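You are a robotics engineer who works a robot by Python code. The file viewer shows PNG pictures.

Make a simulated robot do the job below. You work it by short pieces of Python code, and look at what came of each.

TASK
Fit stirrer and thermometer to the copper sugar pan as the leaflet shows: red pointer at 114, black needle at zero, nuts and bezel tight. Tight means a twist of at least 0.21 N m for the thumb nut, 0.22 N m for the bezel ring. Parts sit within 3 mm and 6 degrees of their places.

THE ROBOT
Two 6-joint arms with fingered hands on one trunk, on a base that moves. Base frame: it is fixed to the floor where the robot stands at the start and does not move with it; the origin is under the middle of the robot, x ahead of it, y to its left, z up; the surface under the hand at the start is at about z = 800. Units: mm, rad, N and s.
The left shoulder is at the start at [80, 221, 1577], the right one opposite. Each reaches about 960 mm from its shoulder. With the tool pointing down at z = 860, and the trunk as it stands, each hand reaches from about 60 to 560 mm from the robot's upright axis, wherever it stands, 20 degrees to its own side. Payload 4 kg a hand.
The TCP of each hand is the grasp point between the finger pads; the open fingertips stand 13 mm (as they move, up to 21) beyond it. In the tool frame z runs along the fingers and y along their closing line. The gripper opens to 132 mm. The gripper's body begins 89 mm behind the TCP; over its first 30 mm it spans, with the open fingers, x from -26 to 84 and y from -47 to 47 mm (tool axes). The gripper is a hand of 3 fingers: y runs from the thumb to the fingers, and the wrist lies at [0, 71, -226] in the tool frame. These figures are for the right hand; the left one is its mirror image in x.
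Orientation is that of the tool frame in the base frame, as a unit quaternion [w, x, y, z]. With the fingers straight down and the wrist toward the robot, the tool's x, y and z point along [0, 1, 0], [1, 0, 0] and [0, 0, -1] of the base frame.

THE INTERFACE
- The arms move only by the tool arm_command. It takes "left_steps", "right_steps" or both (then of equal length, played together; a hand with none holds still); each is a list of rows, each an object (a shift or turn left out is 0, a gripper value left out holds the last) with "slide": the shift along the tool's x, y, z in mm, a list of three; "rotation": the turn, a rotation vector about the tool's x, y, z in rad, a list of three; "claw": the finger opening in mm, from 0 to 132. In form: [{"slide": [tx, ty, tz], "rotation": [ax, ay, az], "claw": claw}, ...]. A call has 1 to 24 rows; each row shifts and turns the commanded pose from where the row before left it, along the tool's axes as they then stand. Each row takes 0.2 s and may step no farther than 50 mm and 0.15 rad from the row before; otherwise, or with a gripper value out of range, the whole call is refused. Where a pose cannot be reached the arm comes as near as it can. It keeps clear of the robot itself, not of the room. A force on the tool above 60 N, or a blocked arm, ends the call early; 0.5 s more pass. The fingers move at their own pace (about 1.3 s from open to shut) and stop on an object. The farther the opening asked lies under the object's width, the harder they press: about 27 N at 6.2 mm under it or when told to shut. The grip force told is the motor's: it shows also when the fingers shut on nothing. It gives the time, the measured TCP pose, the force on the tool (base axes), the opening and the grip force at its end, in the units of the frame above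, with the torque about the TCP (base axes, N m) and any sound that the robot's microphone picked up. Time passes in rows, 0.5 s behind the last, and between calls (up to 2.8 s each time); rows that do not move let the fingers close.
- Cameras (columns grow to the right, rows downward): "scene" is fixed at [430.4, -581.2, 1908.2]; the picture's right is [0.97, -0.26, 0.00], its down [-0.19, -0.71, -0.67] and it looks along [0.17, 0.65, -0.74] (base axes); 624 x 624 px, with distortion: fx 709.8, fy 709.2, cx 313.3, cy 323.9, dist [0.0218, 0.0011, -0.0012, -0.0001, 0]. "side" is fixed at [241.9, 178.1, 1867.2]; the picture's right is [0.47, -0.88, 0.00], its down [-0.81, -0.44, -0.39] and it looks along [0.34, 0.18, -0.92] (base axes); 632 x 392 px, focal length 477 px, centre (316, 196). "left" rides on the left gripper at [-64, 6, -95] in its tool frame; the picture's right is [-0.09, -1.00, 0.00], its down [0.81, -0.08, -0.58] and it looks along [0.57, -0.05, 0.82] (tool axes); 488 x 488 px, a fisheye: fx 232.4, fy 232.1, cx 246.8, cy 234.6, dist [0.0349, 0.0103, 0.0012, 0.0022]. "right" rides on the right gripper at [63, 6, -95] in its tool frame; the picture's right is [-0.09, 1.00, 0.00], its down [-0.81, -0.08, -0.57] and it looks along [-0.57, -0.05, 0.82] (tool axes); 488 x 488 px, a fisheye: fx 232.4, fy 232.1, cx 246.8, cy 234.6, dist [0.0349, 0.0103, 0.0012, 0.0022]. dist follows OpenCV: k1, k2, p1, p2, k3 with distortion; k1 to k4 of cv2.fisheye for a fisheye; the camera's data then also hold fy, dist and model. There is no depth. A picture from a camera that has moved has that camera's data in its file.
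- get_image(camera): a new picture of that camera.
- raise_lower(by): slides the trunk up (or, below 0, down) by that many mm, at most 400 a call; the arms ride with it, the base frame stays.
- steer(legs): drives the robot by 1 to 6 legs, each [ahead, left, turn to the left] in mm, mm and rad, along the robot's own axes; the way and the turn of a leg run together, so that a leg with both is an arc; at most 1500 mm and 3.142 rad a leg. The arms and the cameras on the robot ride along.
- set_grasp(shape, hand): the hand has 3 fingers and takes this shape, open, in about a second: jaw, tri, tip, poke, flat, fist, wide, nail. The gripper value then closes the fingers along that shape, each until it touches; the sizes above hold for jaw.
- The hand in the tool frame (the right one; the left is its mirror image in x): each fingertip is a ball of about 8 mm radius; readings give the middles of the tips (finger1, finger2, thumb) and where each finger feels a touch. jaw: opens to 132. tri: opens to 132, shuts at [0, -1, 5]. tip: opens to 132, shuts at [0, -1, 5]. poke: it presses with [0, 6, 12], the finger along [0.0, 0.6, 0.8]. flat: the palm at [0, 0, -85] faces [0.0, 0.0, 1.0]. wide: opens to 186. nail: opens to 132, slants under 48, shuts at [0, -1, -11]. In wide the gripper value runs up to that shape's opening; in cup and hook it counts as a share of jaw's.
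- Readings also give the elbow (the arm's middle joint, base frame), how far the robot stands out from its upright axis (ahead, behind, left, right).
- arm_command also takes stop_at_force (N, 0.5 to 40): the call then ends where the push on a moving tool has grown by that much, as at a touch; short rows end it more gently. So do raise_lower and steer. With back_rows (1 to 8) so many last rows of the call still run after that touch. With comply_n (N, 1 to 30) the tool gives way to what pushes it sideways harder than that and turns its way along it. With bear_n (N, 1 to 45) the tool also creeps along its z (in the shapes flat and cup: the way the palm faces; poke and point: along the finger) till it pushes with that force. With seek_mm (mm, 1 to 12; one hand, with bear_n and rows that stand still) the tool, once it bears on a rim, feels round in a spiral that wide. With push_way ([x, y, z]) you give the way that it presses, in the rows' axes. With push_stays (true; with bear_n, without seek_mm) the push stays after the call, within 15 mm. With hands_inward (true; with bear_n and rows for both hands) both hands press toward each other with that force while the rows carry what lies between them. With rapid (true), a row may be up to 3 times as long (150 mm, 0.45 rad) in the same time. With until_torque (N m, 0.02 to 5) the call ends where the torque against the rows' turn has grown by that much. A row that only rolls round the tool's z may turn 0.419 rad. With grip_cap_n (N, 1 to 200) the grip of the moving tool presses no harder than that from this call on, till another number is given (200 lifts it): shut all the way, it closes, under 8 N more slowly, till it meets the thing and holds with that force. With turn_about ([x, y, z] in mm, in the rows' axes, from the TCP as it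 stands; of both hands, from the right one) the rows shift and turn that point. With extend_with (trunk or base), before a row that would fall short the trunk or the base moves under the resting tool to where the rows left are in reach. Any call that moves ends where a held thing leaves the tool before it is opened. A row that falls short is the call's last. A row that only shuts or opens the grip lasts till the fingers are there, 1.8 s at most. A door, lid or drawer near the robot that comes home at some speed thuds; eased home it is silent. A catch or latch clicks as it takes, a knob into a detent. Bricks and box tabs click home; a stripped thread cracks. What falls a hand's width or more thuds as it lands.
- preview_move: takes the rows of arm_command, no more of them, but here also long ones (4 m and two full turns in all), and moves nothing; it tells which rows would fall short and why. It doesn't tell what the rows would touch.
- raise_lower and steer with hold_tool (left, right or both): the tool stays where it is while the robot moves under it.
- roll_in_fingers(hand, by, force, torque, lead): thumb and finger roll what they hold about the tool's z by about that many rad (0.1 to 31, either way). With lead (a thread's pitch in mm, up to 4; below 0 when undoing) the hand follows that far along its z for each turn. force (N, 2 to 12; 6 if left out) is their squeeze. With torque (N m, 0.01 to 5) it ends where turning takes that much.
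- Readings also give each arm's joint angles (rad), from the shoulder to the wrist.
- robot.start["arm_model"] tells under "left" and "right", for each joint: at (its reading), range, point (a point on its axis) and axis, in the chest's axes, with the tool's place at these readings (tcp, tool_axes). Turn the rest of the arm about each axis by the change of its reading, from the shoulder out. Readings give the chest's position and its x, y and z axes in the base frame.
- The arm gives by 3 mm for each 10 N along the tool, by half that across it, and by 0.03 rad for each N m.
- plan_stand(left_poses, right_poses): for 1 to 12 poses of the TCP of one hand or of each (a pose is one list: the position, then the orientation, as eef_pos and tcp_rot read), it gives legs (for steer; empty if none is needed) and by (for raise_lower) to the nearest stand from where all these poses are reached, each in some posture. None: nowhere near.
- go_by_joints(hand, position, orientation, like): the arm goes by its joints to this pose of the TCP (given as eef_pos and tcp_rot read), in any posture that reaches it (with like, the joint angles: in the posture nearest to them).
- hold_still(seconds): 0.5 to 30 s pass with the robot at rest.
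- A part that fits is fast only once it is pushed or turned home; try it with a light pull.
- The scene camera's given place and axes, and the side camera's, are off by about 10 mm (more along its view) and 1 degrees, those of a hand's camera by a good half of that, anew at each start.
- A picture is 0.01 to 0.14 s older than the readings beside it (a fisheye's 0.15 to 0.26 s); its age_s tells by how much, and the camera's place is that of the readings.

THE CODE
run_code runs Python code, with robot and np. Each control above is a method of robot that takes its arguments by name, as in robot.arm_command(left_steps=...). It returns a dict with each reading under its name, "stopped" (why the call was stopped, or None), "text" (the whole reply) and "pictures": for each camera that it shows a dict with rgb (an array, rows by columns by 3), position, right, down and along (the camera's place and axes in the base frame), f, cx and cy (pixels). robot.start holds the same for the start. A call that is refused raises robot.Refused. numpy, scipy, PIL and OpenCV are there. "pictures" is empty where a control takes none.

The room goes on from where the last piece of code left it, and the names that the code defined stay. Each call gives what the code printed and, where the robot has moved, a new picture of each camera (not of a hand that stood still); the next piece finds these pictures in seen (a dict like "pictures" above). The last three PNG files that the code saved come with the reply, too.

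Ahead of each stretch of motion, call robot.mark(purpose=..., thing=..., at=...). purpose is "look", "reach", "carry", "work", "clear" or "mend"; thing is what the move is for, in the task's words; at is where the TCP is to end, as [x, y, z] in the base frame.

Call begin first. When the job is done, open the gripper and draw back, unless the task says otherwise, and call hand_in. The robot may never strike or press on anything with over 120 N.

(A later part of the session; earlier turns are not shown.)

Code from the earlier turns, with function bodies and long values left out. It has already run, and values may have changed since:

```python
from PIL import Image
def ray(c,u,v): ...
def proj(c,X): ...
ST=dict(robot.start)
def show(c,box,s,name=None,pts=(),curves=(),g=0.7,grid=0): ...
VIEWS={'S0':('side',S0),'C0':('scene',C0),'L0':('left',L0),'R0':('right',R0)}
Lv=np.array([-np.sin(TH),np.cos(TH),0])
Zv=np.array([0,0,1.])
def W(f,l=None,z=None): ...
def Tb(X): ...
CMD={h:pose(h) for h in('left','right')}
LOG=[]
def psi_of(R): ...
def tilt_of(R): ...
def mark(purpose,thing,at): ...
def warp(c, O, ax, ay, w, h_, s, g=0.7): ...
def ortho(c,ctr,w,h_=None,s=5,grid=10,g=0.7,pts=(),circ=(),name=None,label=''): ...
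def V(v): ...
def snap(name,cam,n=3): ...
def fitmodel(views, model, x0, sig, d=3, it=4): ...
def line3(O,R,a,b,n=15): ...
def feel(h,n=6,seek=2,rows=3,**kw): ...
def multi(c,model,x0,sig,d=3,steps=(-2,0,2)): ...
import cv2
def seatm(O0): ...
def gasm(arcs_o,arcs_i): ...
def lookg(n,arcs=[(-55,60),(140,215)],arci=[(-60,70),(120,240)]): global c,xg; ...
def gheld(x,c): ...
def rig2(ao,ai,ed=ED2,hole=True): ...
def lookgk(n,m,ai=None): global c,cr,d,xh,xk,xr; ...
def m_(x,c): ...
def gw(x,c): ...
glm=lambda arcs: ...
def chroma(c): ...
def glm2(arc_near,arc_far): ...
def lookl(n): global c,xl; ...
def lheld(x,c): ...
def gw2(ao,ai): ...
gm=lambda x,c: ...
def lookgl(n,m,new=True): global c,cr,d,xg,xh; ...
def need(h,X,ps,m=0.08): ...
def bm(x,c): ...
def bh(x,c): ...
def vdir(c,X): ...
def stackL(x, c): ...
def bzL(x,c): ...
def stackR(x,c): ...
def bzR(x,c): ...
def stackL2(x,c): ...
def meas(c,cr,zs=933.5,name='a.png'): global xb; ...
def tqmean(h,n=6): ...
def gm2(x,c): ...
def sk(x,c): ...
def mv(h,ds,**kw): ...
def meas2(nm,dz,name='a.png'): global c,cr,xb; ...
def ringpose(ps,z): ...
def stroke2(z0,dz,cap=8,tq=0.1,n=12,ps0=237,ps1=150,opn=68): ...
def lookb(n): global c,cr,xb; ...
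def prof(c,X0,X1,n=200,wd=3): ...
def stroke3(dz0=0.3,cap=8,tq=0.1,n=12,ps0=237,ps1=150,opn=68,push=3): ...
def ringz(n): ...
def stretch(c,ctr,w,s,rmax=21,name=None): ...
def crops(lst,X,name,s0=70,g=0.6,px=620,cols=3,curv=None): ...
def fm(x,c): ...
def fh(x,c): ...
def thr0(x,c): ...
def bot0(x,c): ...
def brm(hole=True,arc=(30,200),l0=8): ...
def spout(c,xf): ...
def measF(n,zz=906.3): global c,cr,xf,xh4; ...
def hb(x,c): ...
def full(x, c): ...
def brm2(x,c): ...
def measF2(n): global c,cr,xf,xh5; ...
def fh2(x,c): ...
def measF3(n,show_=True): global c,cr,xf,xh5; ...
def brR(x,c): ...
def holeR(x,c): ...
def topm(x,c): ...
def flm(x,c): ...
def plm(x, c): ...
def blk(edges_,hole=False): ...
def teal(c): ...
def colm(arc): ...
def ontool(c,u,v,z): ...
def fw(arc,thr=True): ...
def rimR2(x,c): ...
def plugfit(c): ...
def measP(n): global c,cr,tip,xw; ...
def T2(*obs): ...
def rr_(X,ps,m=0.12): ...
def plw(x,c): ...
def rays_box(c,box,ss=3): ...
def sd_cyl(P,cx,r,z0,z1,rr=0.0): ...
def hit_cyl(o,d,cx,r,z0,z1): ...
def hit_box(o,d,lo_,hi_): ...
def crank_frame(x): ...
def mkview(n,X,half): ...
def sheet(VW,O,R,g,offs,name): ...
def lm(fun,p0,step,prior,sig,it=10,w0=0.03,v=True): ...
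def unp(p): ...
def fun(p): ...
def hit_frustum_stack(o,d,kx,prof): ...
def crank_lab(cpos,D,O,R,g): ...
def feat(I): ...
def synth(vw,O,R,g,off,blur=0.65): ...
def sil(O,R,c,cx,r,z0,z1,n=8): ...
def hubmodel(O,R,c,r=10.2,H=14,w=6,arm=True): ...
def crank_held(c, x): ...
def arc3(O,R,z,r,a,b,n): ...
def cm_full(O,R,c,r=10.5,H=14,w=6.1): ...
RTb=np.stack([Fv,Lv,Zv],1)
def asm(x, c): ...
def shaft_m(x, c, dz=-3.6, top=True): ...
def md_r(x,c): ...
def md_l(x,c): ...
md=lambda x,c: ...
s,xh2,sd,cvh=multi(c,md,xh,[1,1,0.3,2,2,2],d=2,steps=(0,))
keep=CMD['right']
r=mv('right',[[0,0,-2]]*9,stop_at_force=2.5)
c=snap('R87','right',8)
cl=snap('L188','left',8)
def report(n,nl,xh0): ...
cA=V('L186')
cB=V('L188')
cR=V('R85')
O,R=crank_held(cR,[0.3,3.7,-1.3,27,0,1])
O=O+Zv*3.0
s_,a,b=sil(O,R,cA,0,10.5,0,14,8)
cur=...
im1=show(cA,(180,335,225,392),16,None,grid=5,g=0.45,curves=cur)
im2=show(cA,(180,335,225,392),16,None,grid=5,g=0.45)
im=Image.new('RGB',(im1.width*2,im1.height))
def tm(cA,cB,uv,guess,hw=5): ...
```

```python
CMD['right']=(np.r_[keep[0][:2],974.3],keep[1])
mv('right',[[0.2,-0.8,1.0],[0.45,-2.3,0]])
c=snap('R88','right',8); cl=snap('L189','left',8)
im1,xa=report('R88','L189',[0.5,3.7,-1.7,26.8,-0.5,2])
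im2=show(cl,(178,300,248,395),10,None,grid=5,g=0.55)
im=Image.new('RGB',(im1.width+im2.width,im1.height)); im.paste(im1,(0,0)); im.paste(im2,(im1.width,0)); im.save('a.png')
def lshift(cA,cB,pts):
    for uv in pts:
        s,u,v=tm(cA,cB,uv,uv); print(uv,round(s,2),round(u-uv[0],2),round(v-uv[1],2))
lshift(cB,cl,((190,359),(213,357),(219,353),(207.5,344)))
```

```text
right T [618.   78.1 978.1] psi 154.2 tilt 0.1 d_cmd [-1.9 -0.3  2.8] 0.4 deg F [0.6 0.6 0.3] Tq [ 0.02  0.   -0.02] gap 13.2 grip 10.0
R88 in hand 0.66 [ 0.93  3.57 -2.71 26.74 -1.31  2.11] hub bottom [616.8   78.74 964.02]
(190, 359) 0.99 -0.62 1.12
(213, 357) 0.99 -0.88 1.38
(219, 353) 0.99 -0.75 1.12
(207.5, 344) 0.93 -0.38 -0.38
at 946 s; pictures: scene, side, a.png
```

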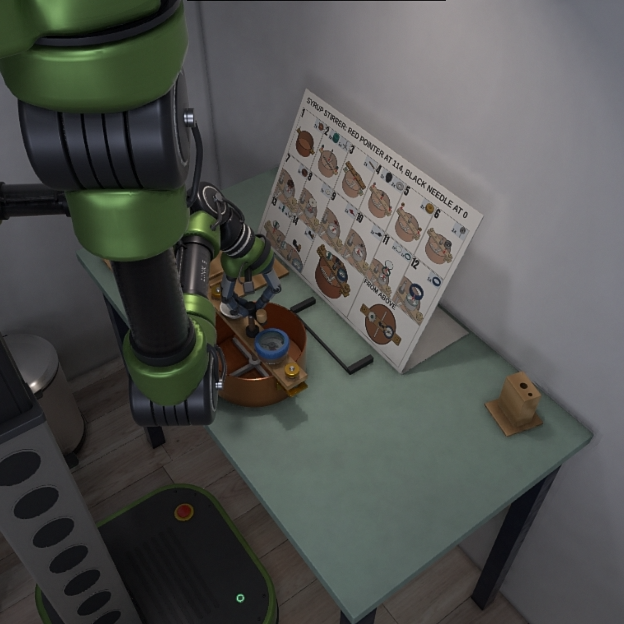

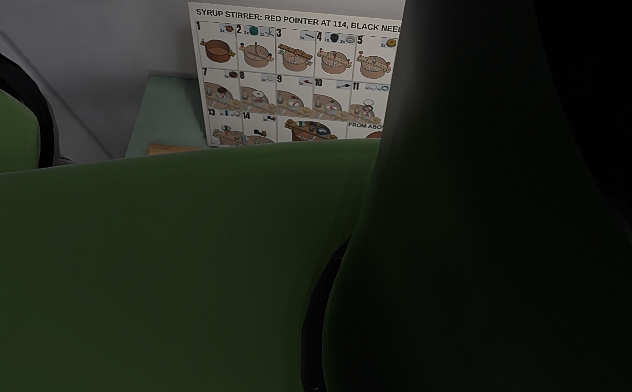

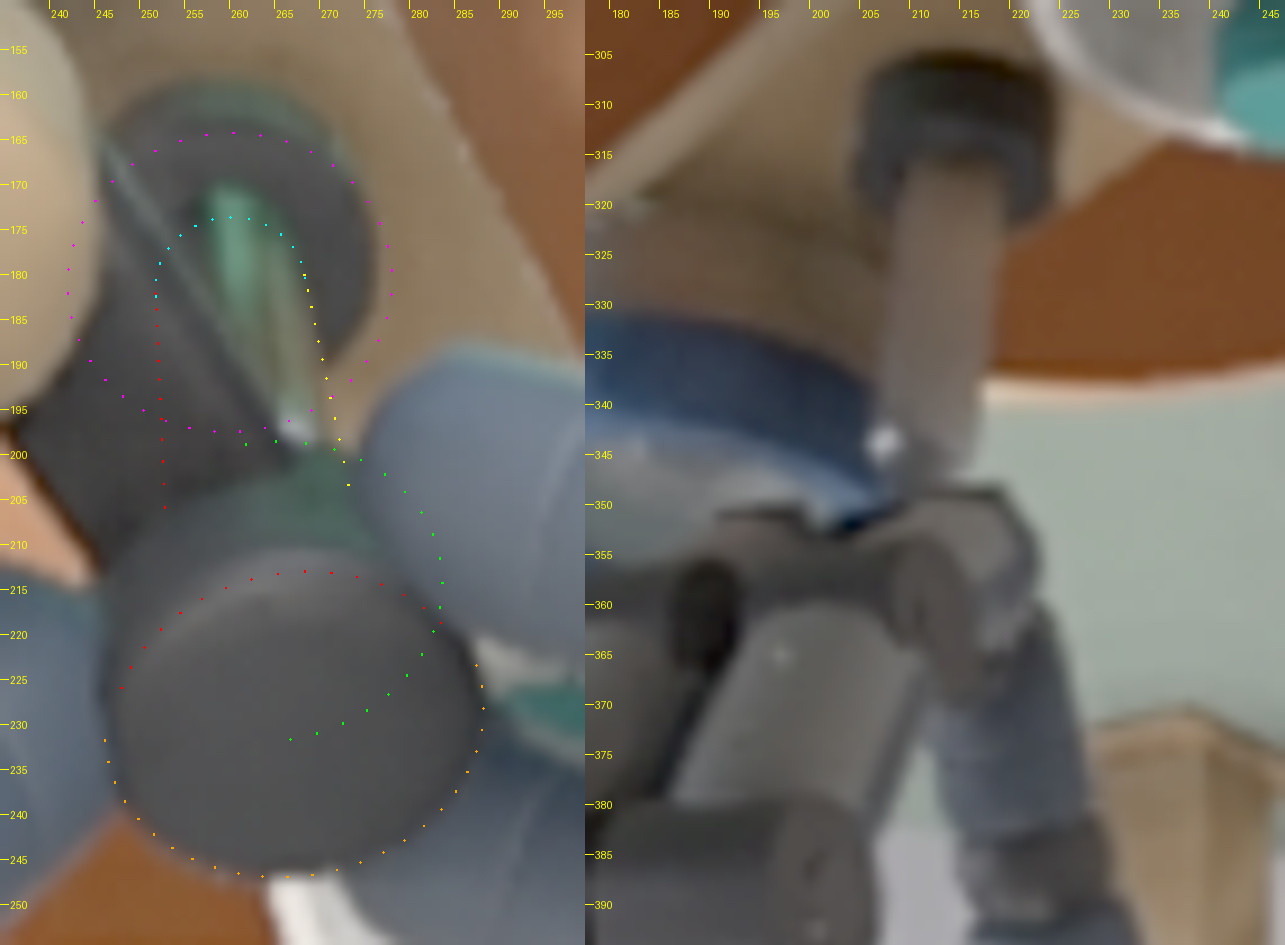

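```python
keep=(CMD['right'][0]+W([0.7,-1.3,0]),CMD['right'][1])
r=mv('right',[[0.7,-1.3,-0.3]]+[[0,0,-1.5]]*2+[[0,0,-2]]*7,stop_at_force=2.5); print(r['stopped'])
c=snap('R89','right',8); cl=snap('L190','left',8)
im1,xa=report('R89','L190',[0.5,3.7,-1.7,26.8,-0.5,2])
im2=show(cl,(178,300,248,395),10,None,grid=5,g=0.55)
im=Image.new('RGB',(im1.width+im2.width,im1.height)); im.paste(im1,(0,0)); im.paste(im2,(im1.width,0)); im.save('a.png'); print(ST['right_touch'])
```

```text
STOPPED: stopped in row 4 (right hand): the force on the tool changed by as much as was asked; the commanded pose now lies on the row's line, as far along as the tool got
right T [620.3  77.6 977.6] psi 154.2 tilt 0.1 d_cmd [0. 0. 0.] 0.0 deg F [-0.1  0.7  0.7] Tq [ 0.01  0.03 -0.02] gap 12.0 grip 11.6
stopped in row 4 (right hand): the force on the tool changed by as much as was asked; the commanded pose now lies on the row's line, as far along as the tool got
R89 in hand 0.7 [ 1.05  3.2  -2.89 26.59  0.13  1.38] hub bottom [617.34  78.03 966.5 ]
[[7.8, 11.2, 2.7], [-8.2, 9.3, 3.8], [0.2, -8.0, 2.0]]
at 948 s; pictures: scene, side, a.png
```

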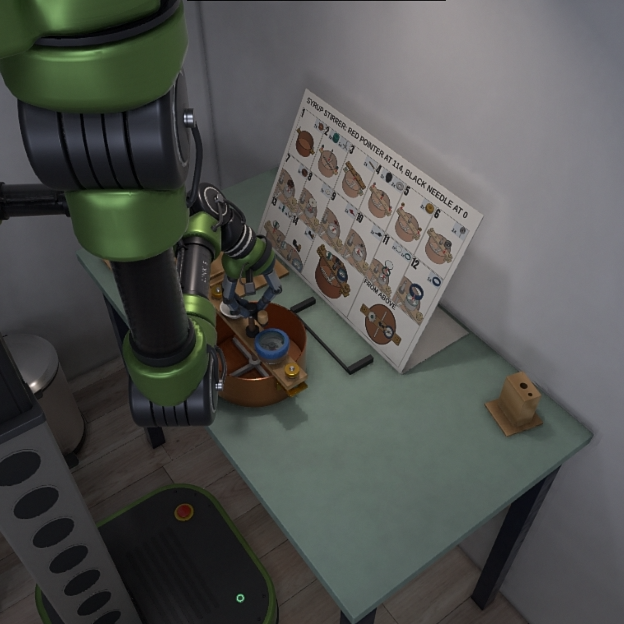

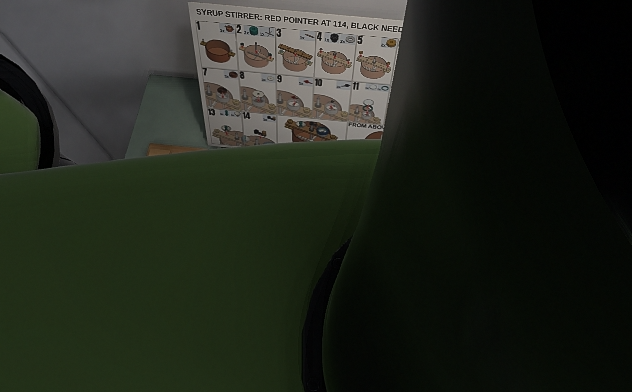

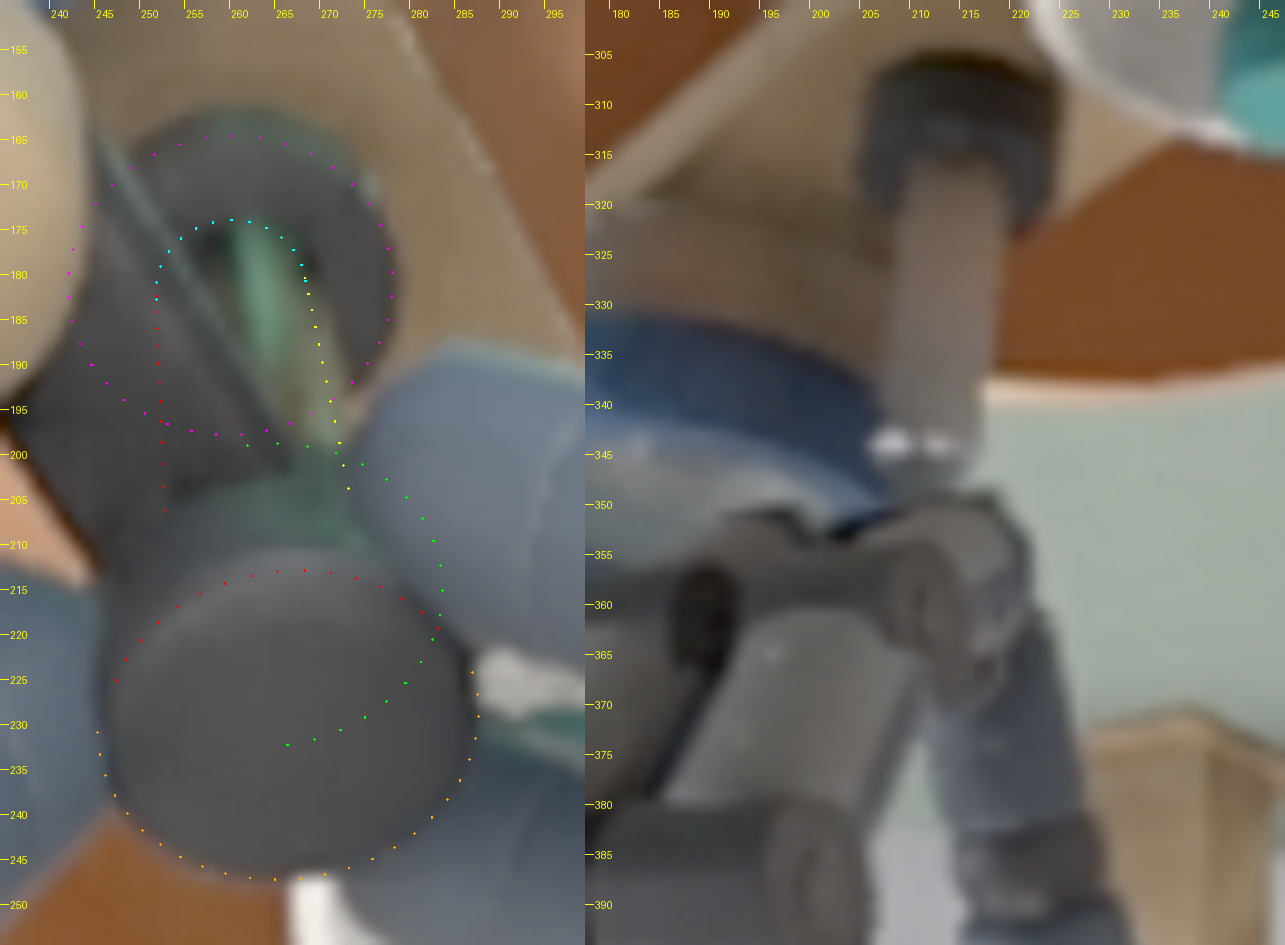

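```python
CMD['right']=(np.r_[keep[0][:2],975.0],keep[1]); keep=CMD['right']
mark('work','crank',W([620,78,965]))
r=feel('right',8,3,grip_cap_n=24); print(r['text'])
c=snap('R90','right',8); cl=snap('L191','left',8)
im1,xa=report('R90','L191',[0.5,3.7,-1.7,26.8,-0.5,2])
im2=show(cl,(178,300,248,395),10,None,grid=5,g=0.55)
im=Image.new('RGB',(im1.width+im2.width,im1.height)); im.paste(im1,(0,0)); im.paste(im2,(im1.width,0)); im.save('a.png'); print(ST['right_touch'])
```

```text
STOPPED: stopped in row 3 (right hand): it sank and bears again, or is held from two sides; the commanded pose is now the measured one
extra {'heard': 'snap'}
moved [ -0.7    1.33 -10.3 ]
right T [619.9  78.4 964.7] psi 154.1 tilt 0.6 d_cmd [0. 0. 0.] 0.0 deg F [-1.3 -1.4  2.6] Tq [0.04 0.06 0.03] gap 12.7 grip 24.3
clock: 951.4
clock: 951.4
left_eef_pos: [406.5, 421.1, 988.6]
left_tcp_rot: [0.002, 0.96, -0.281, 0.001]
left_wrist_force: [-0.4, 0.1, 0.1]
left_mean force: [0.11, 0.11, 0.09]
left_wrist_torque: [0.0, -0.01, -0.02]
left_finger_gap: 99.6
left_grip_force: 0.2
left_shape: jaw
left_fingertips: [[-11.9, 57.4, 6.0], [12.4, 57.2, 6.1], [0.0, -58.4, 4.2]]
left_joint angles: [-0.489, -0.674, 0.0, 2.203, -0.649, -1.25, -1.901]
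left_elbow: [32.3, 400.3, 1267.6]
right_eef_pos: [545.4, 304.9, 964.7]
right_tcp_rot: [-0.004, -0.683, 0.731, 0.004]
right_wrist_force: [-0.7, -1.8, 2.6]
right_mean force: [-0.16, -0.09, 3.82]
right_wrist_torque: [0.01, 0.07, 0.03]
right_finger_gap: 12.7
right_grip_force: 24.3
right_shape: jaw
right_fingertips: [[12.5, 14.1, 3.8], [-11.6, 11.7, 4.3], [0.1, -13.4, 2.6]]
right_touch: [[7.8, 10.4, 3.6], [-7.9, 8.0, 2.5], [-0.1, -7.0, 2.6]]
right_joint angles: [-0.963, -0.079, 0.0, 1.716, -0.679, -1.517, -1.74]
right_elbow: [396.8, -26.7, 1207.5]
right joints allow a turn about the tool's z of: [0.698, -1.047]
the right tool went since the first touch: [-1.1, 1.4, -10.3]
trunk travel left (down, up): [-836.0, 4.0]
robot x, y, heading: [240.6, 142.5, 0.369]
stands out: [401.0, 290.0, 390.0, 320.0]
chest position: [239.5, 143.4, 1584.1]
chest axes: [[0.9305, 0.3663, -0.0004], [-0.3663, 0.9305, -0.0005], [0.0002, 0.0006, 1.0]]
heard: snap
stopped in row 3 (right hand): it sank and bears again, or is held from two sides; the commanded pose is now the measured one
R90 in hand 0.54 [ 0.44  3.67 -3.86 25.86 -1.41  0.46] hub bottom [616.42  79.29 954.61]
[[7.8, 10.4, 3.6], [-7.9, 8.0, 2.5], [-0.1, -7.0, 2.6]]
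at 951 s; pictures: scene, right, side, a.png
```

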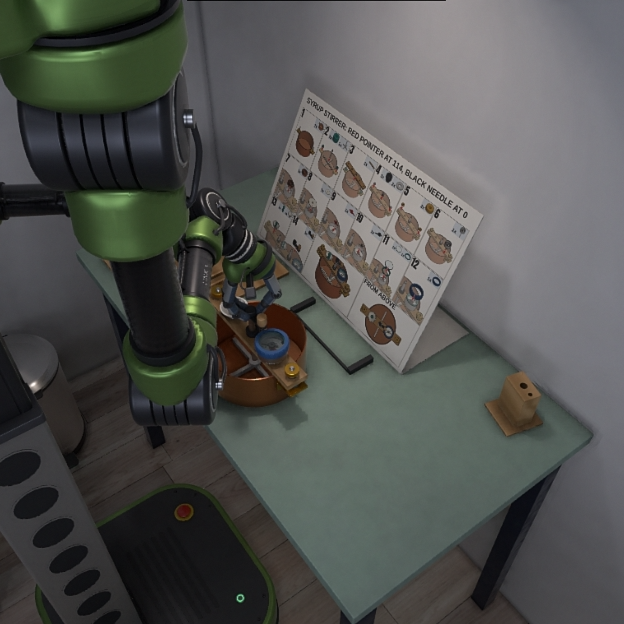

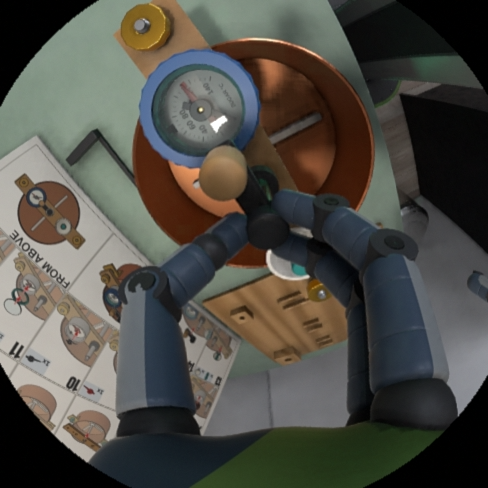

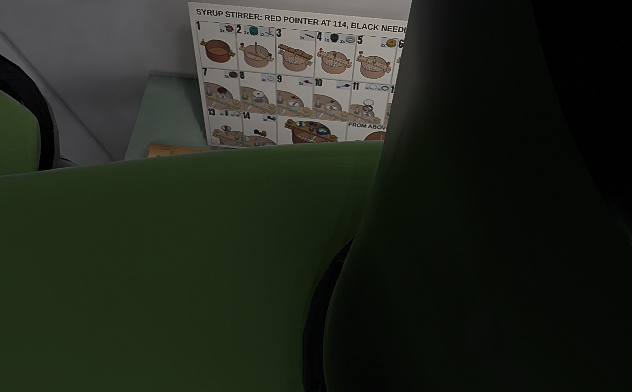

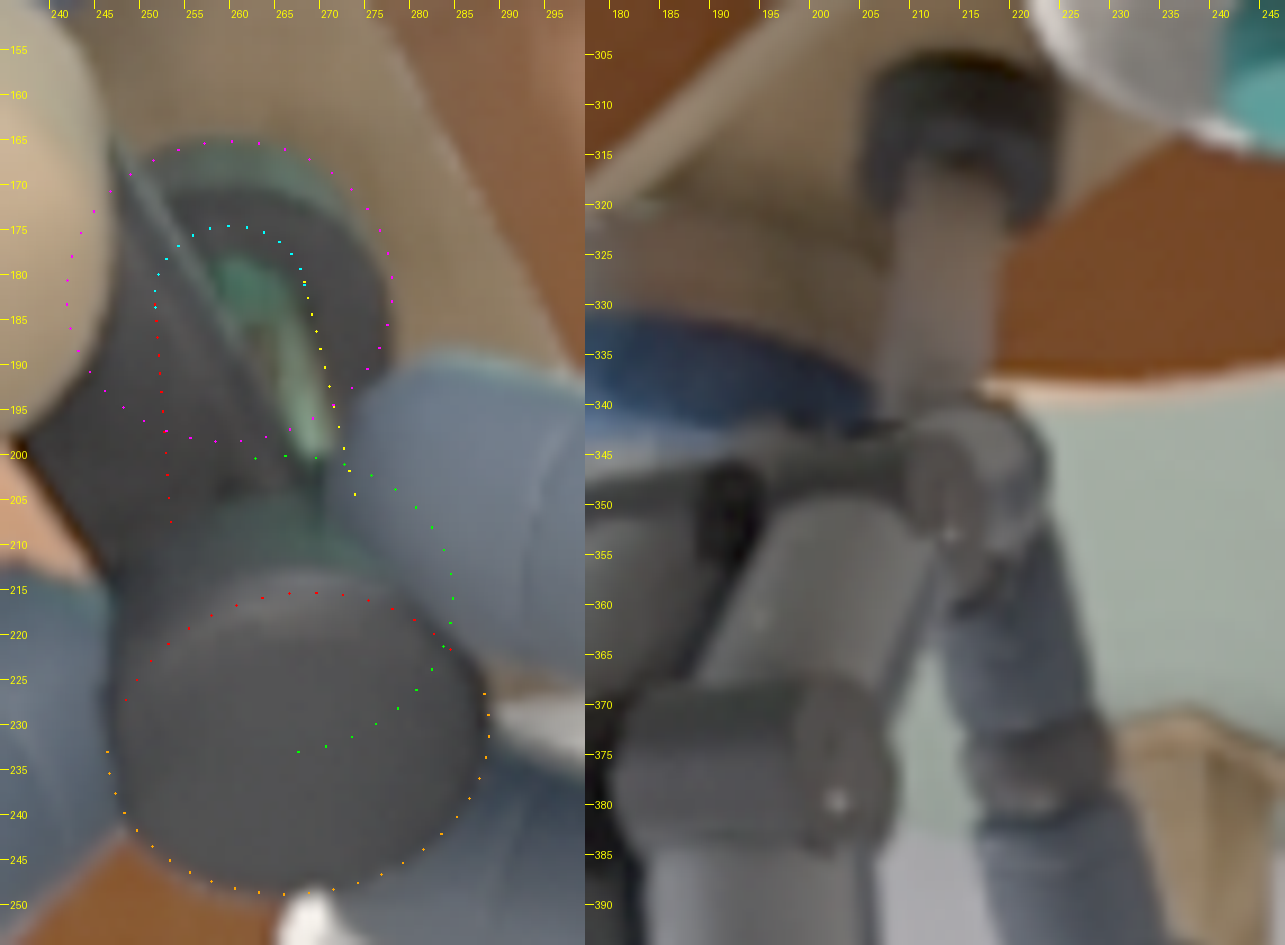

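```python
print(type(LOG),len(LOG))
for i,e in enumerate(LOG):
    t=e['text'] if isinstance(e,dict) and 'text' in e else str(e)
    if 'heard' in t:
        ls=[l for l in t.split('\n') if l.startswith(('clock','heard','left_eef','right_eef'))]
        d={l.split(':')[0]:l.split(':',1)[1] for l in ls}
        print(i,d['clock'],d['heard'],'L',Tb(np.array(eval(d['left_eef_pos']))).round(0),'R',Tb(np.array(eval(d['right_eef_pos']))).round(0))
c=V('R90')
x,sd,cv=fitmodel([c],asm,[616.5,80,-1,1.4,2,0,0,0],[3,3,3,2,1,1,.5,.5],d=3.5,it=5); print(x.round(2),sd.round(2))
a1=ortho(c,[617,70,815],230,200,s=4,label='z815'); a2=ortho(c,[617,50,958],120,105,s=7.6,label='z958')
im=Image.new('RGB',(a1.width+a2.width,a1.height)); im.paste(a1,(0,0)); im.paste(a2,(a1.width,0)); im.save('a.png')
```

```text
<class 'list'> 393
392  951.4  snap L [535. 238. 989.] R [620.  78. 965.]
[617.23  78.78  -1.03   0.84   3.66  -1.03   0.2    0.22] [0.1  0.46 0.17 0.06 0.13 0.49 0.15 0.45]
at 951 s; pictures: a.png
```

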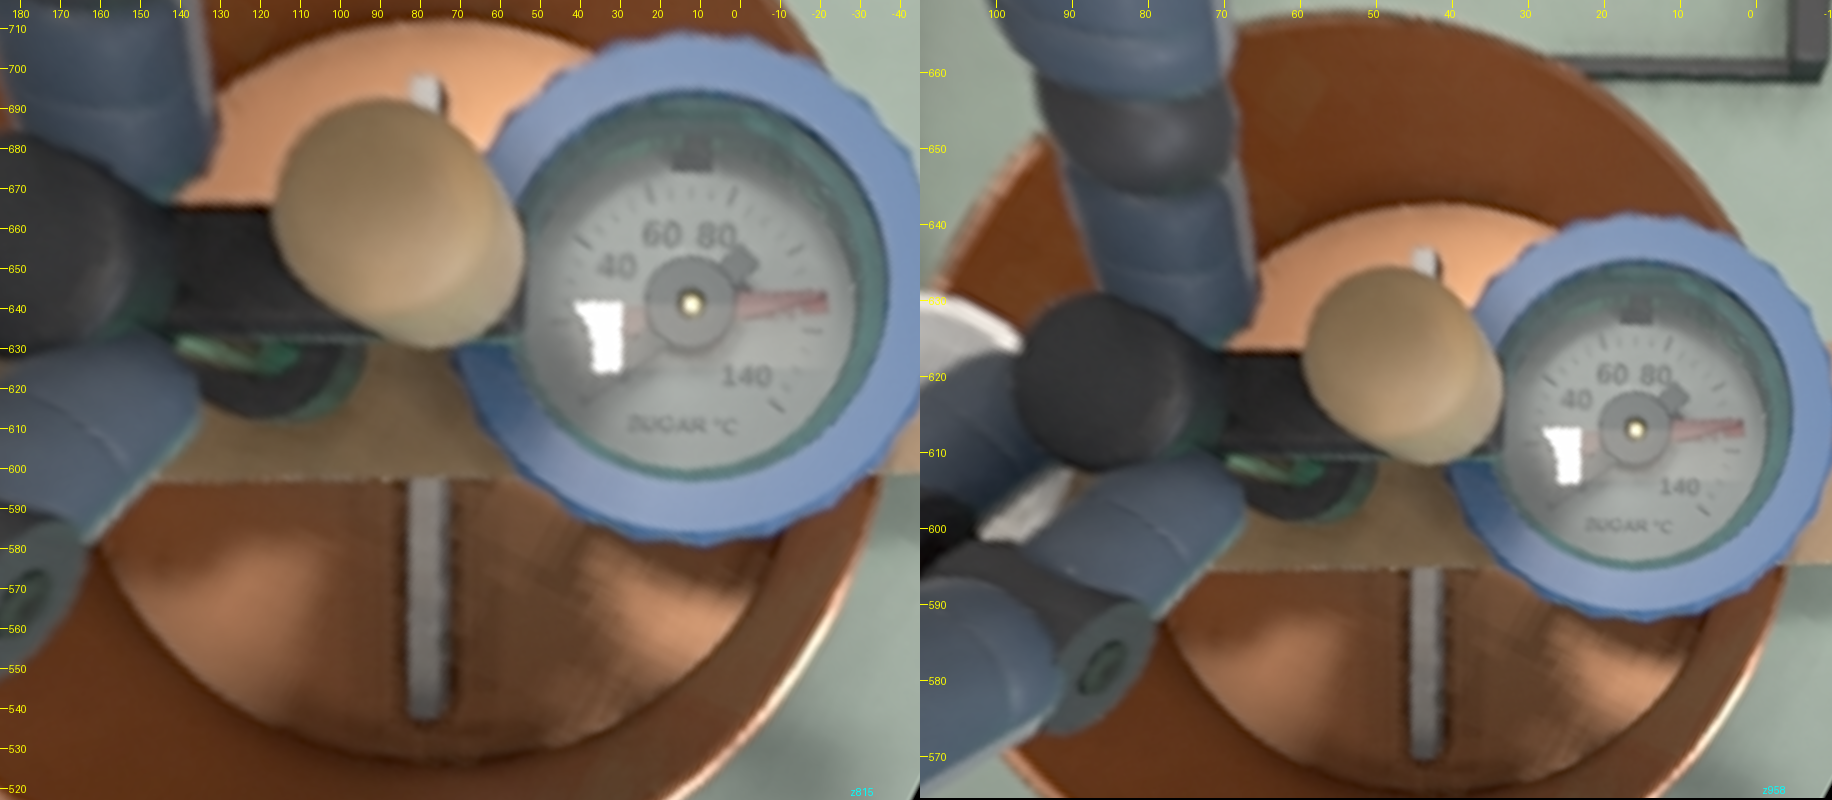

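```python
def parse(t):
    d={}
    for l in t.split('\n'):
        if ':' in l: k,v=l.split(':',1); d[k]=v.strip()
    return d
print(type(LOG[0]), LOG[0].keys() if isinstance(LOG[0],dict) else '')
for i,e in enumerate(LOG):
    t=e['text'] if isinstance(e,dict) else str(e); d=parse(t)
    if 'clock' not in d: continue
    out=[]
    for h in ('left','right'):
        if h+'_eef_pos' not in d: continue
        P=Tb(np.array(eval(d[h+'_eef_pos']))); F=np.array(eval(d.get(h+'_mean force',d[h+'_wrist_force'])))
        near=abs(P[0]-617)<25 and -70<P[1]<225 and P[2]<990
        went=d.get('the %s tool went since the first touch'%h,'')
        st=[k+':'+v[:40] for k,v in d.items() if k.startswith('stopped in') and h in k]
        if near and (F[2]>2.2 or went or st): out.append('%s %s Fz %.1f gap %s grip %s %s %s'%(h[0],P.round(1),F[2],d[h+'_finger_gap'],d[h+'_grip_force'],went,st[0][:70] if st else ''))
    if out: print(i,d['clock'],' | '.join(out))
```

```text
<class 'dict'> dict_keys(['stopped', 'text', 'clock', 'left_eef_pos', 'left_tcp_rot', 'left_wrist_force', 'left_wrist_torque', 'left_finger_gap', 'left_grip_force', 'left_shape', 'left_fingertips', 'left_joint angles', 'left_elbow', 'right_eef_pos', 'right_tcp_rot', 'right_wrist_force', 'right_wrist_torque', 'right_finger_gap', 'right_grip_force', 'right_shape', 'right_fingertips', 'right_joint angles', 'right_elbow', 'trunk travel left (down, up)', 'robot x, y, heading', 'stands out', 'chest position', 'chest axes'])
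15 36.9 l [619.2 -47.3 917.7] Fz 2.3 gap 16.6 grip 8.2  stopped in row 7 (left hand):the force on the tool changed by as much
16 38.0 l [619.7 -46.8 917.2] Fz 2.7 gap 16.9 grip 7.9  stopped in row 3 (left hand):the force on the tool changed by as much
26 58.5 r [622.9  75.8 932.6] Fz -0.9 gap 1.1 grip 15.1  stopped in row 4 (right hand):the force on the tool changed by as much
39 85.9 r [615.5  70.6 906.7] Fz -1.1 gap 40.2 grip 24.5  stopped in row 6 (right hand):the force on the tool changed by as much
40 87.8 r [616.7  71.5 901.8] Fz 0.2 gap 40.0 grip 24.9  stopped in row 5 (right hand):the force on the tool changed by as much
46 102.4 l [619.6  72.9 974.7] Fz 0.8 gap 19.0 grip 9.7  stopped in row 5 (left hand):the force on the tool changed by as much
49 107.5 l [618.1  77.5 918.6] Fz 4.9 gap 18.5 grip 10.2  
76 163.3 l [614.5 201.6 940.5] Fz 0.7 gap 19.5 grip 9.7  stopped in row 7 (left hand):the force on the tool changed by as much
80 173.9 l [616.1 202.7 927.3] Fz 1.5 gap 19.2 grip 10.2 [0.6, 2.2, -13.0] stopped in row 3 (left hand):it sank and bears again, or is held from
101 354.9 l [618.4 199.9 923.8] Fz -0.1 gap 19.8 grip 15.1  stopped in row 11 (left hand):the torque grew by the amount asked; the
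166 531.6 r [618.9  16.7 929. ] Fz 0.1 gap 48.4 grip 18.0  stopped in row 11 (right hand):the force on the tool changed by as muc
167 533.0 r [617.6  16.9 928.7] Fz 10.9 gap 48.5 grip 18.4  
168 534.1 r [618.9  15.7 928.3] Fz 6.0 gap 48.4 grip 17.6  
170 537.2 r [620.6  17.2 927.6] Fz 19.5 gap 48.4 grip 26.4  
193 582.4 l [617.9  17.5 935.4] Fz 0.0 gap 30.6 grip 6.6  stopped in row 3 (left hand):the force on the tool changed by as much
201 600.1 l [617.6  15.7 938.1] Fz 0.0 gap 33.8 grip 5.2  stopped in row 5 (left hand):the force on the tool changed by as much
216 629.2 l [616.3  21.9 927.6] Fz -0.3 gap 0.1 grip 3.3  stopped in row 6 (left hand):the force on the tool changed by as much
248 679.1 l [614.3  22.6 925. ] Fz 1.7 gap 1.7 grip 4.0  stopped in row 3 (left hand):the force on the tool changed by as much
252 683.8 l [614.9  23.8 924. ] Fz 2.5 gap 1.5 grip 3.9  
253 684.9 l [614.9  25.2 923.5] Fz 2.6 gap 6.9 grip 0.0  
262 702.5 l [617.6  18.2 933.1] Fz 1.7 gap 40.6 grip 5.3  stopped in row 4 (left hand):the force on the tool changed by as much
264 705.9 l [617.7  17.5 930.5] Fz 1.9 gap 42.2 grip 5.2  stopped in row 3 (left hand):the force on the tool changed by as much
288 752.4 l [619.9  18.2 952.8] Fz 2.3 gap 55.6 grip 12.2  
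289 753.5 l [620.1  17.  951.9] Fz 3.0 gap 55.6 grip 12.3  
290 754.0 l [620.1  17.  951.9] Fz 3.3 gap 55.6 grip 12.3  
291 754.5 l [620.1  17.  951.9] Fz 3.3 gap 55.6 grip 12.3  
292 755.0 l [620.1  17.  952. ] Fz 2.8 gap 55.6 grip 11.4  
293 755.5 l [620.1  17.  952. ] Fz 3.2 gap 55.6 grip 12.4  
294 756.1 l [620.1  17.  952. ] Fz 3.3 gap 55.6 grip 12.4  
295 756.6 l [620.1  17.  952. ] Fz 2.9 gap 55.6 grip 11.9  
297 759.5 l [619.9  17.  947.3] Fz -1.2 gap 55.6 grip 12.3  stopped in row 8 (left hand):the force on the tool changed by as much
301 762.1 l [619.9  15.9 943.7] Fz 2.6 gap 52.8 grip 11.8  
302 762.6 l [619.9  15.9 943.7] Fz 3.0 gap 52.8 grip 11.9  
303 763.1 l [619.9  15.9 943.7] Fz 2.6 gap 52.8 grip 12.1  
304 763.6 l [619.9  15.9 943.7] Fz 2.5 gap 52.8 grip 11.5  
305 765.4 l [619.   14.7 943.2] Fz 3.3 gap 52.8 grip 12.2  
306 767.1 l [617.5  14.9 942.7] Fz 3.2 gap 53.0 grip 12.6  
307 767.6 l [617.5  14.9 942.6] Fz 3.1 gap 53.0 grip 11.8  
308 768.1 l [617.6  14.9 942.6] Fz 2.8 gap 53.0 grip 11.5  
312 783.3 l [618.8  16.2 940.7] Fz 2.7 gap 56.3 grip 8.0  
316 796.9 l [618.7  14.3 940.7] Fz 3.4 gap 56.0 grip 8.5  
320 810.5 l [617.7  14.8 940.6] Fz 3.2 gap 56.7 grip 7.9  
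326 831.6 l [618.1  13.2 939.5] Fz 3.9 gap 55.9 grip 8.0  
330 846.3 l [617.2  14.6 938.5] Fz 3.8 gap 55.8 grip 10.0  
332 853.4 l [619.8  16.3 939.1] Fz 1.1 gap 56.3 grip 9.6  stopped in row 12 (left hand):the torque grew by the amount asked; the
333 854.0 l [620.1  15.9 938.9] Fz 3.8 gap 55.7 grip 15.4  
336 856.2 l [620.2  15.8 938.9] Fz 3.0 gap 55.7 grip 14.6  
337 856.9 l [620.1  15.6 938.9] Fz 3.5 gap 55.7 grip 15.0  
340 859.5 l [620.1  15.8 938.7] Fz 3.2 gap 55.7 grip 14.4  
341 860.4 l [620.   15.7 938.7] Fz 4.7 gap 55.7 grip 15.3  
342 860.9 l [620.1  15.8 938.7] Fz 3.6 gap 55.7 grip 14.7  
343 861.4 l [620.1  15.8 938.7] Fz 3.2 gap 55.7 grip 15.1  
344 861.9 l [620.1  15.8 938.7] Fz 3.5 gap 55.7 grip 15.0  
355 884.2 l [615.3 145.3 941.2] Fz 0.4 gap 45.6 grip 3.4  stopped in row 6 (left hand):the force on the tool changed by as much
372 910.2 l [615.6 145.5 939.9] Fz 0.5 gap 7.2 grip 4.6  stopped in row 7 (left hand):the force on the tool changed by as much
375 912.4 l [616.4 144.7 938.7] Fz 4.5 gap 6.9 grip 12.0  
376 912.9 l [616.3 144.8 938.7] Fz 5.8 gap 6.8 grip 12.0  
389 945.7 r [618.5  81.  977.2] Fz -1.0 gap 13.3 grip 11.3  stopped in row 3 (right hand):the force on the tool changed by as much
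391 947.8 r [620.3  77.6 977.6] Fz 0.7 gap 12.0 grip 11.6  stopped in row 4 (right hand):the force on the tool changed by as much
392 951.4 r [619.9  78.4 964.7] Fz 3.8 gap 12.7 grip 24.3 [-1.1, 1.4, -10.3] stopped in row 3 (right hand):it sank and bears again, or is held from
at 951 s; pictures: none, as the robot has not moved
```

```python
upv=W([983,0,1133])-W([840,0,803]); Hl=np.linalg.norm(upv); upv/=Hl; nrm=np.cross(-Lv,upv)
def cell(col,row): return W([840,409-(col+0.5)*511/6,803])+upv*(Hl*0.92*(1-(row+0.5)/3))
def best_views(P,k=6):
    out=[]
    for n,(cam,c_) in VIEWS.items():
        try: c_=V(n)
        except Exception: continue
        d=P-c_['position']; D=np.linalg.norm(d)
        if d@c_['along']/D<0.45: continue
        uv=proj(c_,np.array([P,P-Lv*10,P+upv*10])); H_,W_=c_['rgb'].shape[:2]
        if not(20<uv[0,0]<W_-20 and 20<uv[0,1]<H_-20): continue
        sv=np.linalg.svd(np.stack([uv[1]-uv[0],uv[2]-uv[0]]))[1]/10
        im=warp(c_,P,-Lv,upv,80,100,0.5,1.0).astype(float); g=im.mean(2); wh=np.percentile(g,85); fr=((g>0.6*wh)&(im[...,2]<im[...,0]*1.1)).mean()
        out.append((sv.min()*(fr>0.72)*(wh>70),n,fr,wh))
    out.sort(reverse=True); return out[:k]
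cells={4:(3,0),6:(5,0),7:(0,1),8:(1,1),9:(2,1),10:(3,1),11:(4,1),12:(5,1),13:(0,2),14:(1,2)}
BV={}
for s,(a,b) in cells.items():
    BV[s]=best_views(cell(a,b),4); print(s,[(n,round(q,2)) for q,n,fr,wh in BV[s]])
ims=[Image.fromarray(warp(V(BV[s][0][1]),cell(*cells[s]),-Lv,upv,98,125,4,0.8)) for s in cells]
im=Image.new('RGB',(ims[0].width*5,ims[0].height*2))
for i,a_ in enumerate(ims): im.paste(a_,((i%5)*a_.width,(i//5)*a_.height))
im.save('a.png')
```

```text
4 [('R22', np.float64(0.66)), ('S1', np.float64(0.44)), ('S0', np.float64(0.44)), ('D_e', np.float64(0.44))]
6 [('S_f', np.float64(0.45)), ('S_d', np.float64(0.45)), ('S_c', np.float64(0.45)), ('S_b', np.float64(0.45))]
7 [('L2', np.float64(0.72)), ('R17', np.float64(0.38)), ('R16', np.float64(0.38)), ('R15', np.float64(0.38))]
8 [('L38', np.float64(0.65)), ('R16', np.float64(0.52)), ('R15', np.float64(0.52)), ('R14', np.float64(0.48))]
9 [('L177', np.float64(0.78)), ('L183', np.float64(0.78)), ('L35', np.float64(0.7)), ('L36', np.float64(0.68))]
10 [('R14', np.float64(0.85)), ('R90', np.float64(0.75)), ('R27', np.float64(0.74)), ('R86', np.float64(0.74))]
11 [('R89', np.float64(0.8)), ('L48', np.float64(0.78)), ('L18', np.float64(0.78)), ('R85', np.float64(0.77))]
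12 [('R41', np.float64(0.73)), ('R40', np.float64(0.73)), ('R39', np.float64(0.73)), ('R38', np.float64(0.73))]
13 [('R83', np.float64(0.08)), ('R82', np.float64(0.07)), ('R81', np.float64(0.06)), ('R84', np.float64(0.04))]
14 [('R17', np.float64(0.48)), ('R16', np.float64(0.47)), ('R15', np.float64(0.45)), ('R83', np.float64(0.1))]
at 951 s; pictures: a.png
```

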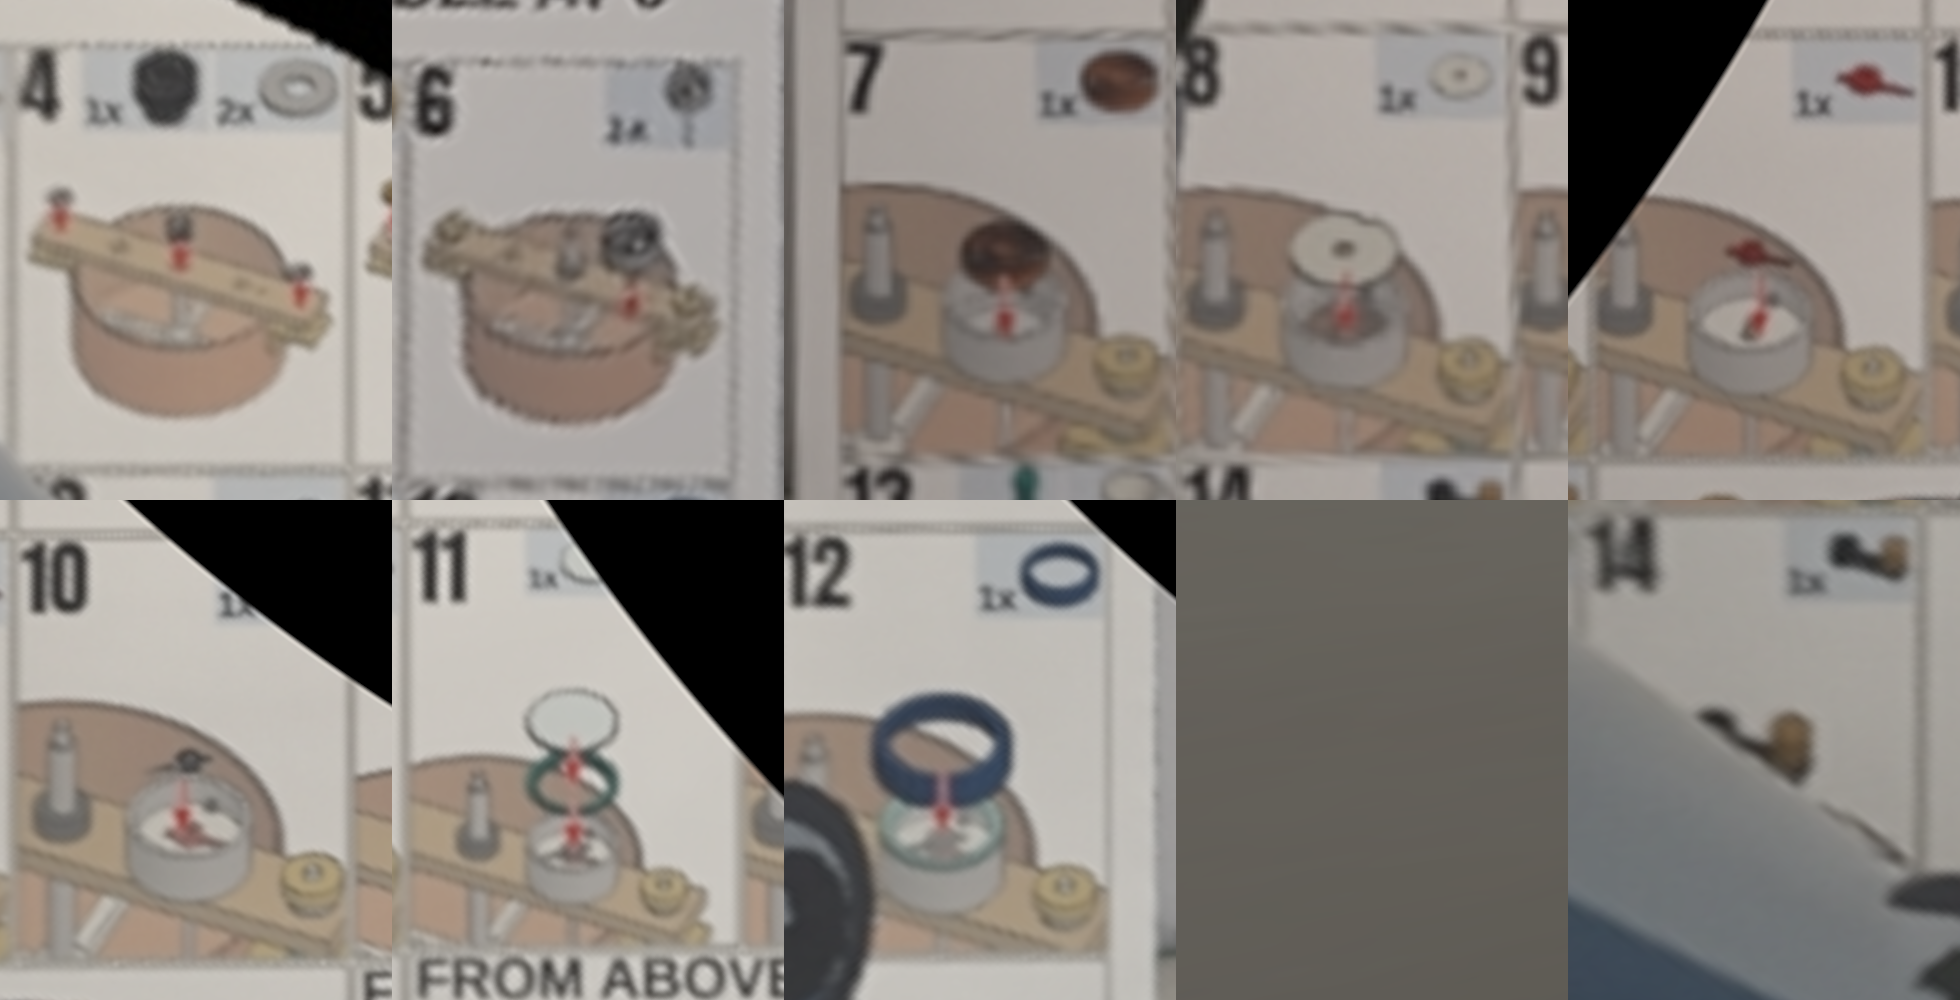

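```python
for n,(cam,c_) in VIEWS.items():
    if cam=='left' and 'tool' in c_:
        P=Tb(c_['tool'][0]); k=int(''.join(ch for ch in n if ch.isdigit()) or 0)
        if 95<=k<=142: print(n,P.round(1),round(psi_of(c_['tool'][1])),round(tilt_of(c_['tool'][1])),'gap %.1f'%(c_['tips'][0][1]-c_['tips'][2][1]-16),end=' || ')
print()
for i in list(range(210,222))+list(range(240,258)):
    d=parse(LOG[i]['text'])
    if 'clock' in d: print(i,d['clock'],Tb(np.array(eval(d['left_eef_pos']))).round(1),d.get('left_mean force',d['left_wrist_force']),d['left_finger_gap'],d['left_grip_force'],d['left_shape'],d.get('left_touch',''),LOG[i]['stopped'] and LOG[i]['stopped'][:50])
```

```text
L95 [713.  458.3 833.7] 155 2 gap 30.5 || L96 [690.3 462.4 813.5] 164 2 gap 18.8 || L97 [733.2 462.6 809.4] 170 5 gap 14.7 || L98 [719.5 456.  812.3] 170 2 gap 14.7 || L99 [718.2 458.2 809.8] 162 2 gap 11.7 || L100 [718.2 458.2 808.6] 162 2 gap 3.7 || L101 [716.3 454.7 808.8] 158 2 gap 9.1 || L102 [716.3 454.7 808.8] 158 2 gap 2.0 || L103 [716.5 455.3 813.8] 158 2 gap 2.2 || L104 [718.6 456.  810.3] 158 2 gap 7.7 || L105 [721.8 457.7 810.3] 158 2 gap 7.7 || L106 [721.8 457.7 810.3] 158 2 gap 3.6 || L107 [721.8 457.7 816.3] 158 2 gap 3.6 || L108 [614.7  20.5 943.5] 38 7 gap 3.6 || L109 [614.2  21.1 931.6] 35 7 gap 3.6 || L110 [614.5  21.1 928.4] 35 7 gap 3.6 || L111 [614.3  21.  927. ] 35 7 gap 3.2 || L112 [614.3  22.6 925. ] 35 8 gap 3.0 || L113 [614.2  23.8 925. ] 35 8 gap 3.0 || L114 [614.3  23.9 925.5] 34 12 gap 3.0 || L115 [613.6  24.9 925.1] 34 12 gap 3.0 || L116 [613.8  24.2 924.1] 34 12 gap 3.0 || L117 [613.8  24.2 924.1] 34 12 gap 6.5 || L118 [626.  28. 962.] 36 0 gap 20.5 || L119 [544.8 304.2 832.5] 92 1 gap 50.0 || L120 [543.4 303.2 819.4] 92 1 gap 50.0 || L121 [542.1 303.1 811.8] 92 1 gap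 50.0 || L122 [542.1 303.1 811.8] 92 1 gap 43.0 || L123 [542.1 303.1 835.8] 92 1 gap 42.0 || L124 [617.6  16.5 940.6] 48 2 gap 42.0 || L125 [616.6  18.5 933.9] 48 2 gap 42.0 || L126 [617.6  18.2 933.1] 48 3 gap 42.6 || L127 [618.4  18.  930.1] 48 3 gap 42.6 || L128 [621.  24. 962.] 50 0 gap 47.1 || L129 [612.4 497.8 829.4] 112 1 gap 47.1 || L130 [612.9 497.  814.8] 112 1 gap 47.1 || L131 [612.6 495.2 811.2] 112 1 gap 47.1 || L132 [612.6 495.2 806.7] 112 1 gap 47.1 || L133 [612.6 495.2 807. ] 112 1 gap 42.0 || L134 [612.6 495.2 831. ] 112 1 gap 42.3 || L135 [617.7  17.9 941.2] 48 3 gap 42.3 || L136 [618.6  18.  934. ] 48 3 gap 42.3 || L137 [618.4  16.9 932.4] 48 3 gap 42.3 || L138 [619.   16.3 932.3] 48 3 gap 42.3 || L139 [621.  24. 964.] 50 0 gap 48.0 || L140 [589.  416.5 872. ] -113 0 gap 128.4 || L141 [591.8 415.1 824.8] -113 0 gap 75.9 || L142 [591.8 415.1 824.8] -113 0 gap 56.6 || 
210 617.5 [814.3 400.3 809.4] [-0.19, 0.23, 1.23] 1.1 4.0 nail [[-8.8, 5.4, -4.6], -, [-5.2, -5.3, -3.0]] None
211 619.1 [807.5 399.4 827.4] [0.0, 0.4, 0.9] 0.3 4.4 nail [[-9.6, 5.2, -4.4], -, [-4.8, -5.6, -2.4]] None
212 620.0 [806.4 399.7 856.9] [0.2, 0.4, 0.2] 0.3 4.5 nail [[-9.0, 5.3, -3.2], -, [-5.0, -6.1, -1.0]] None
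213 625.0 [618.1  20.9 949.6] [0.9, 0.3, 0.1] 0.1 3.0 nail [[-9.8, 3.3, -4.0], -, [-4.3, -7.1, -1.5]] None
214 626.3 [615.6  21.3 936.1] [1.4, 0.3, -0.5] 0.1 3.1 nail [[-9.7, 4.4, -4.7], -, [-5.3, -7.2, -2.0]] None
215 627.3 [617.6  22.4 931.5] [0.2, -0.3, -0.8] 0.1 3.1 nail [[-9.3, 4.5, -4.3], -, [-4.7, -5.4, -2.3]] None
216 629.2 [616.3  21.9 927.6] [-1.3, 0.5, -0.3] 0.1 3.3 nail [[-10.2, 5.5, -4.2], -, [-4.8, -5.5, -2.0]] stopped in row 6 (left hand): the force on the too
217 629.9 [616.6  22.4 927.7] [0.0, -0.3, -0.1] 0.1 3.2 nail [[-9.1, 4.4, -4.0], -, [-5.1, -6.1, -1.6]] None
218 631.2 [616.7  22.3 928. ] [-0.21, -0.02, 0.18] 7.0 0.1 nail [[-14.4, 23.1, -5.6], -, -] None
219 632.8 [630.5  25.9 967.4] [-0.1, 0.3, 0.4] 23.8 0.1 nail  None
220 637.3 [684.8 452.  843.5] [-1.6, 0.0, 0.6] 19.7 0.1 nail  None
221 638.8 [684.4 451.1 817.8] [0.2, 0.2, 0.6] 13.3 0.1 nail  None
240 664.6 [721.8 458.1 808.5] [-0.1, -0.5, 0.7] 7.7 0.1 nail  None
241 665.5 [722.3 458.4 808.9] [-0.09, -0.03, 0.99] 1.5 3.3 nail [[-7.4, 5.4, -2.9], -, [-4.2, -6.0, -5.1]] None
242 666.7 [723.7 458.7 814.4] [-0.4, 0.1, -0.5] 1.5 3.4 nail [[-6.5, 5.0, -2.7], -, [-5.7, -6.6, -4.1]] None
243 670.9 [671.6 219.3 969.7] [1.1, 0.3, -0.6] 1.5 3.9 nail [[-6.2, 4.9, -2.7], -, [-4.8, -7.0, -3.6]] None
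244 674.3 [616.2  21.1 942.4] [-0.7, -0.6, -1.0] 1.5 4.3 nail [[-6.9, 4.8, -3.3], -, [-4.6, -7.1, -2.3]] None
245 675.7 [615.4  21.5 929.7] [0.2, -0.3, -0.7] 1.5 3.7 nail [[-7.8, 4.8, -3.0], -, [-5.4, -7.4, -3.0]] None
246 676.8 [615.6  21.7 927.5] [1.2, -0.5, 0.0] 1.5 3.9 nail [[-6.8, 5.8, -3.2], -, [-5.0, -7.0, -2.8]] None
247 677.8 [615.8  22.3 925.9] [-0.7, 0.5, 1.9] 1.5 4.0 nail [[-9.2, 10.2, -4.6], -, [-5.5, -6.2, -2.6]] None
248 679.1 [614.3  22.6 925. ] [-0.2, 0.0, 1.7] 1.7 4.0 nail [[-9.9, 9.5, -4.0], -, [-5.1, -7.2, -3.2]] stopped in row 3 (left hand): the force on the too
249 680.0 [614.   23.1 925. ] [0.2, 0.4, 1.6] 1.7 4.2 nail [[-7.3, 7.5, -4.2], [16.0, 8.8, -3.8], [-6.1, -7.0, -3.3]] None
250 681.2 [615.   23.3 925.9] [-0.8, 0.7, 1.0] 1.7 3.9 nail [[-8.0, 3.7, -4.5], -, [-5.3, -7.3, -2.5]] None
251 682.8 [615.1  23.4 925. ] [0.8, -1.1, 0.8] 1.7 4.1 nail [[-8.2, 4.1, -4.1], -, [-4.4, -6.8, -3.1]] None
252 683.8 [614.9  23.8 924. ] [2.2, -0.7, 2.5] 1.5 3.9 nail [[-8.6, 5.2, -5.1], -, [-5.0, -4.9, -4.3]] None
253 684.9 [614.9  25.2 923.5] [1.0, -0.57, 2.63] 6.9 0.0 nail [[-12.3, 24.6, -6.0], [15.5, 6.5, -5.0], [0.7, -23.2, -12.7]] None
254 687.1 [625.9  28.9 962.2] [0.4, -0.4, -1.0] 19.4 0.1 nail  None
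255 691.0 [546.8 304.8 831.5] [-0.5, 0.2, 0.1] 48.6 0.0 nail  None
256 692.1 [546.5 303.6 818.7] [-0.6, -0.4, -0.7] 48.6 0.0 nail  None
257 693.2 [545.  303.6 812.6] [0.2, 0.8, -0.6] 48.6 0.0 nail  None
at 951 s; pictures: none, as the robot has not moved
```

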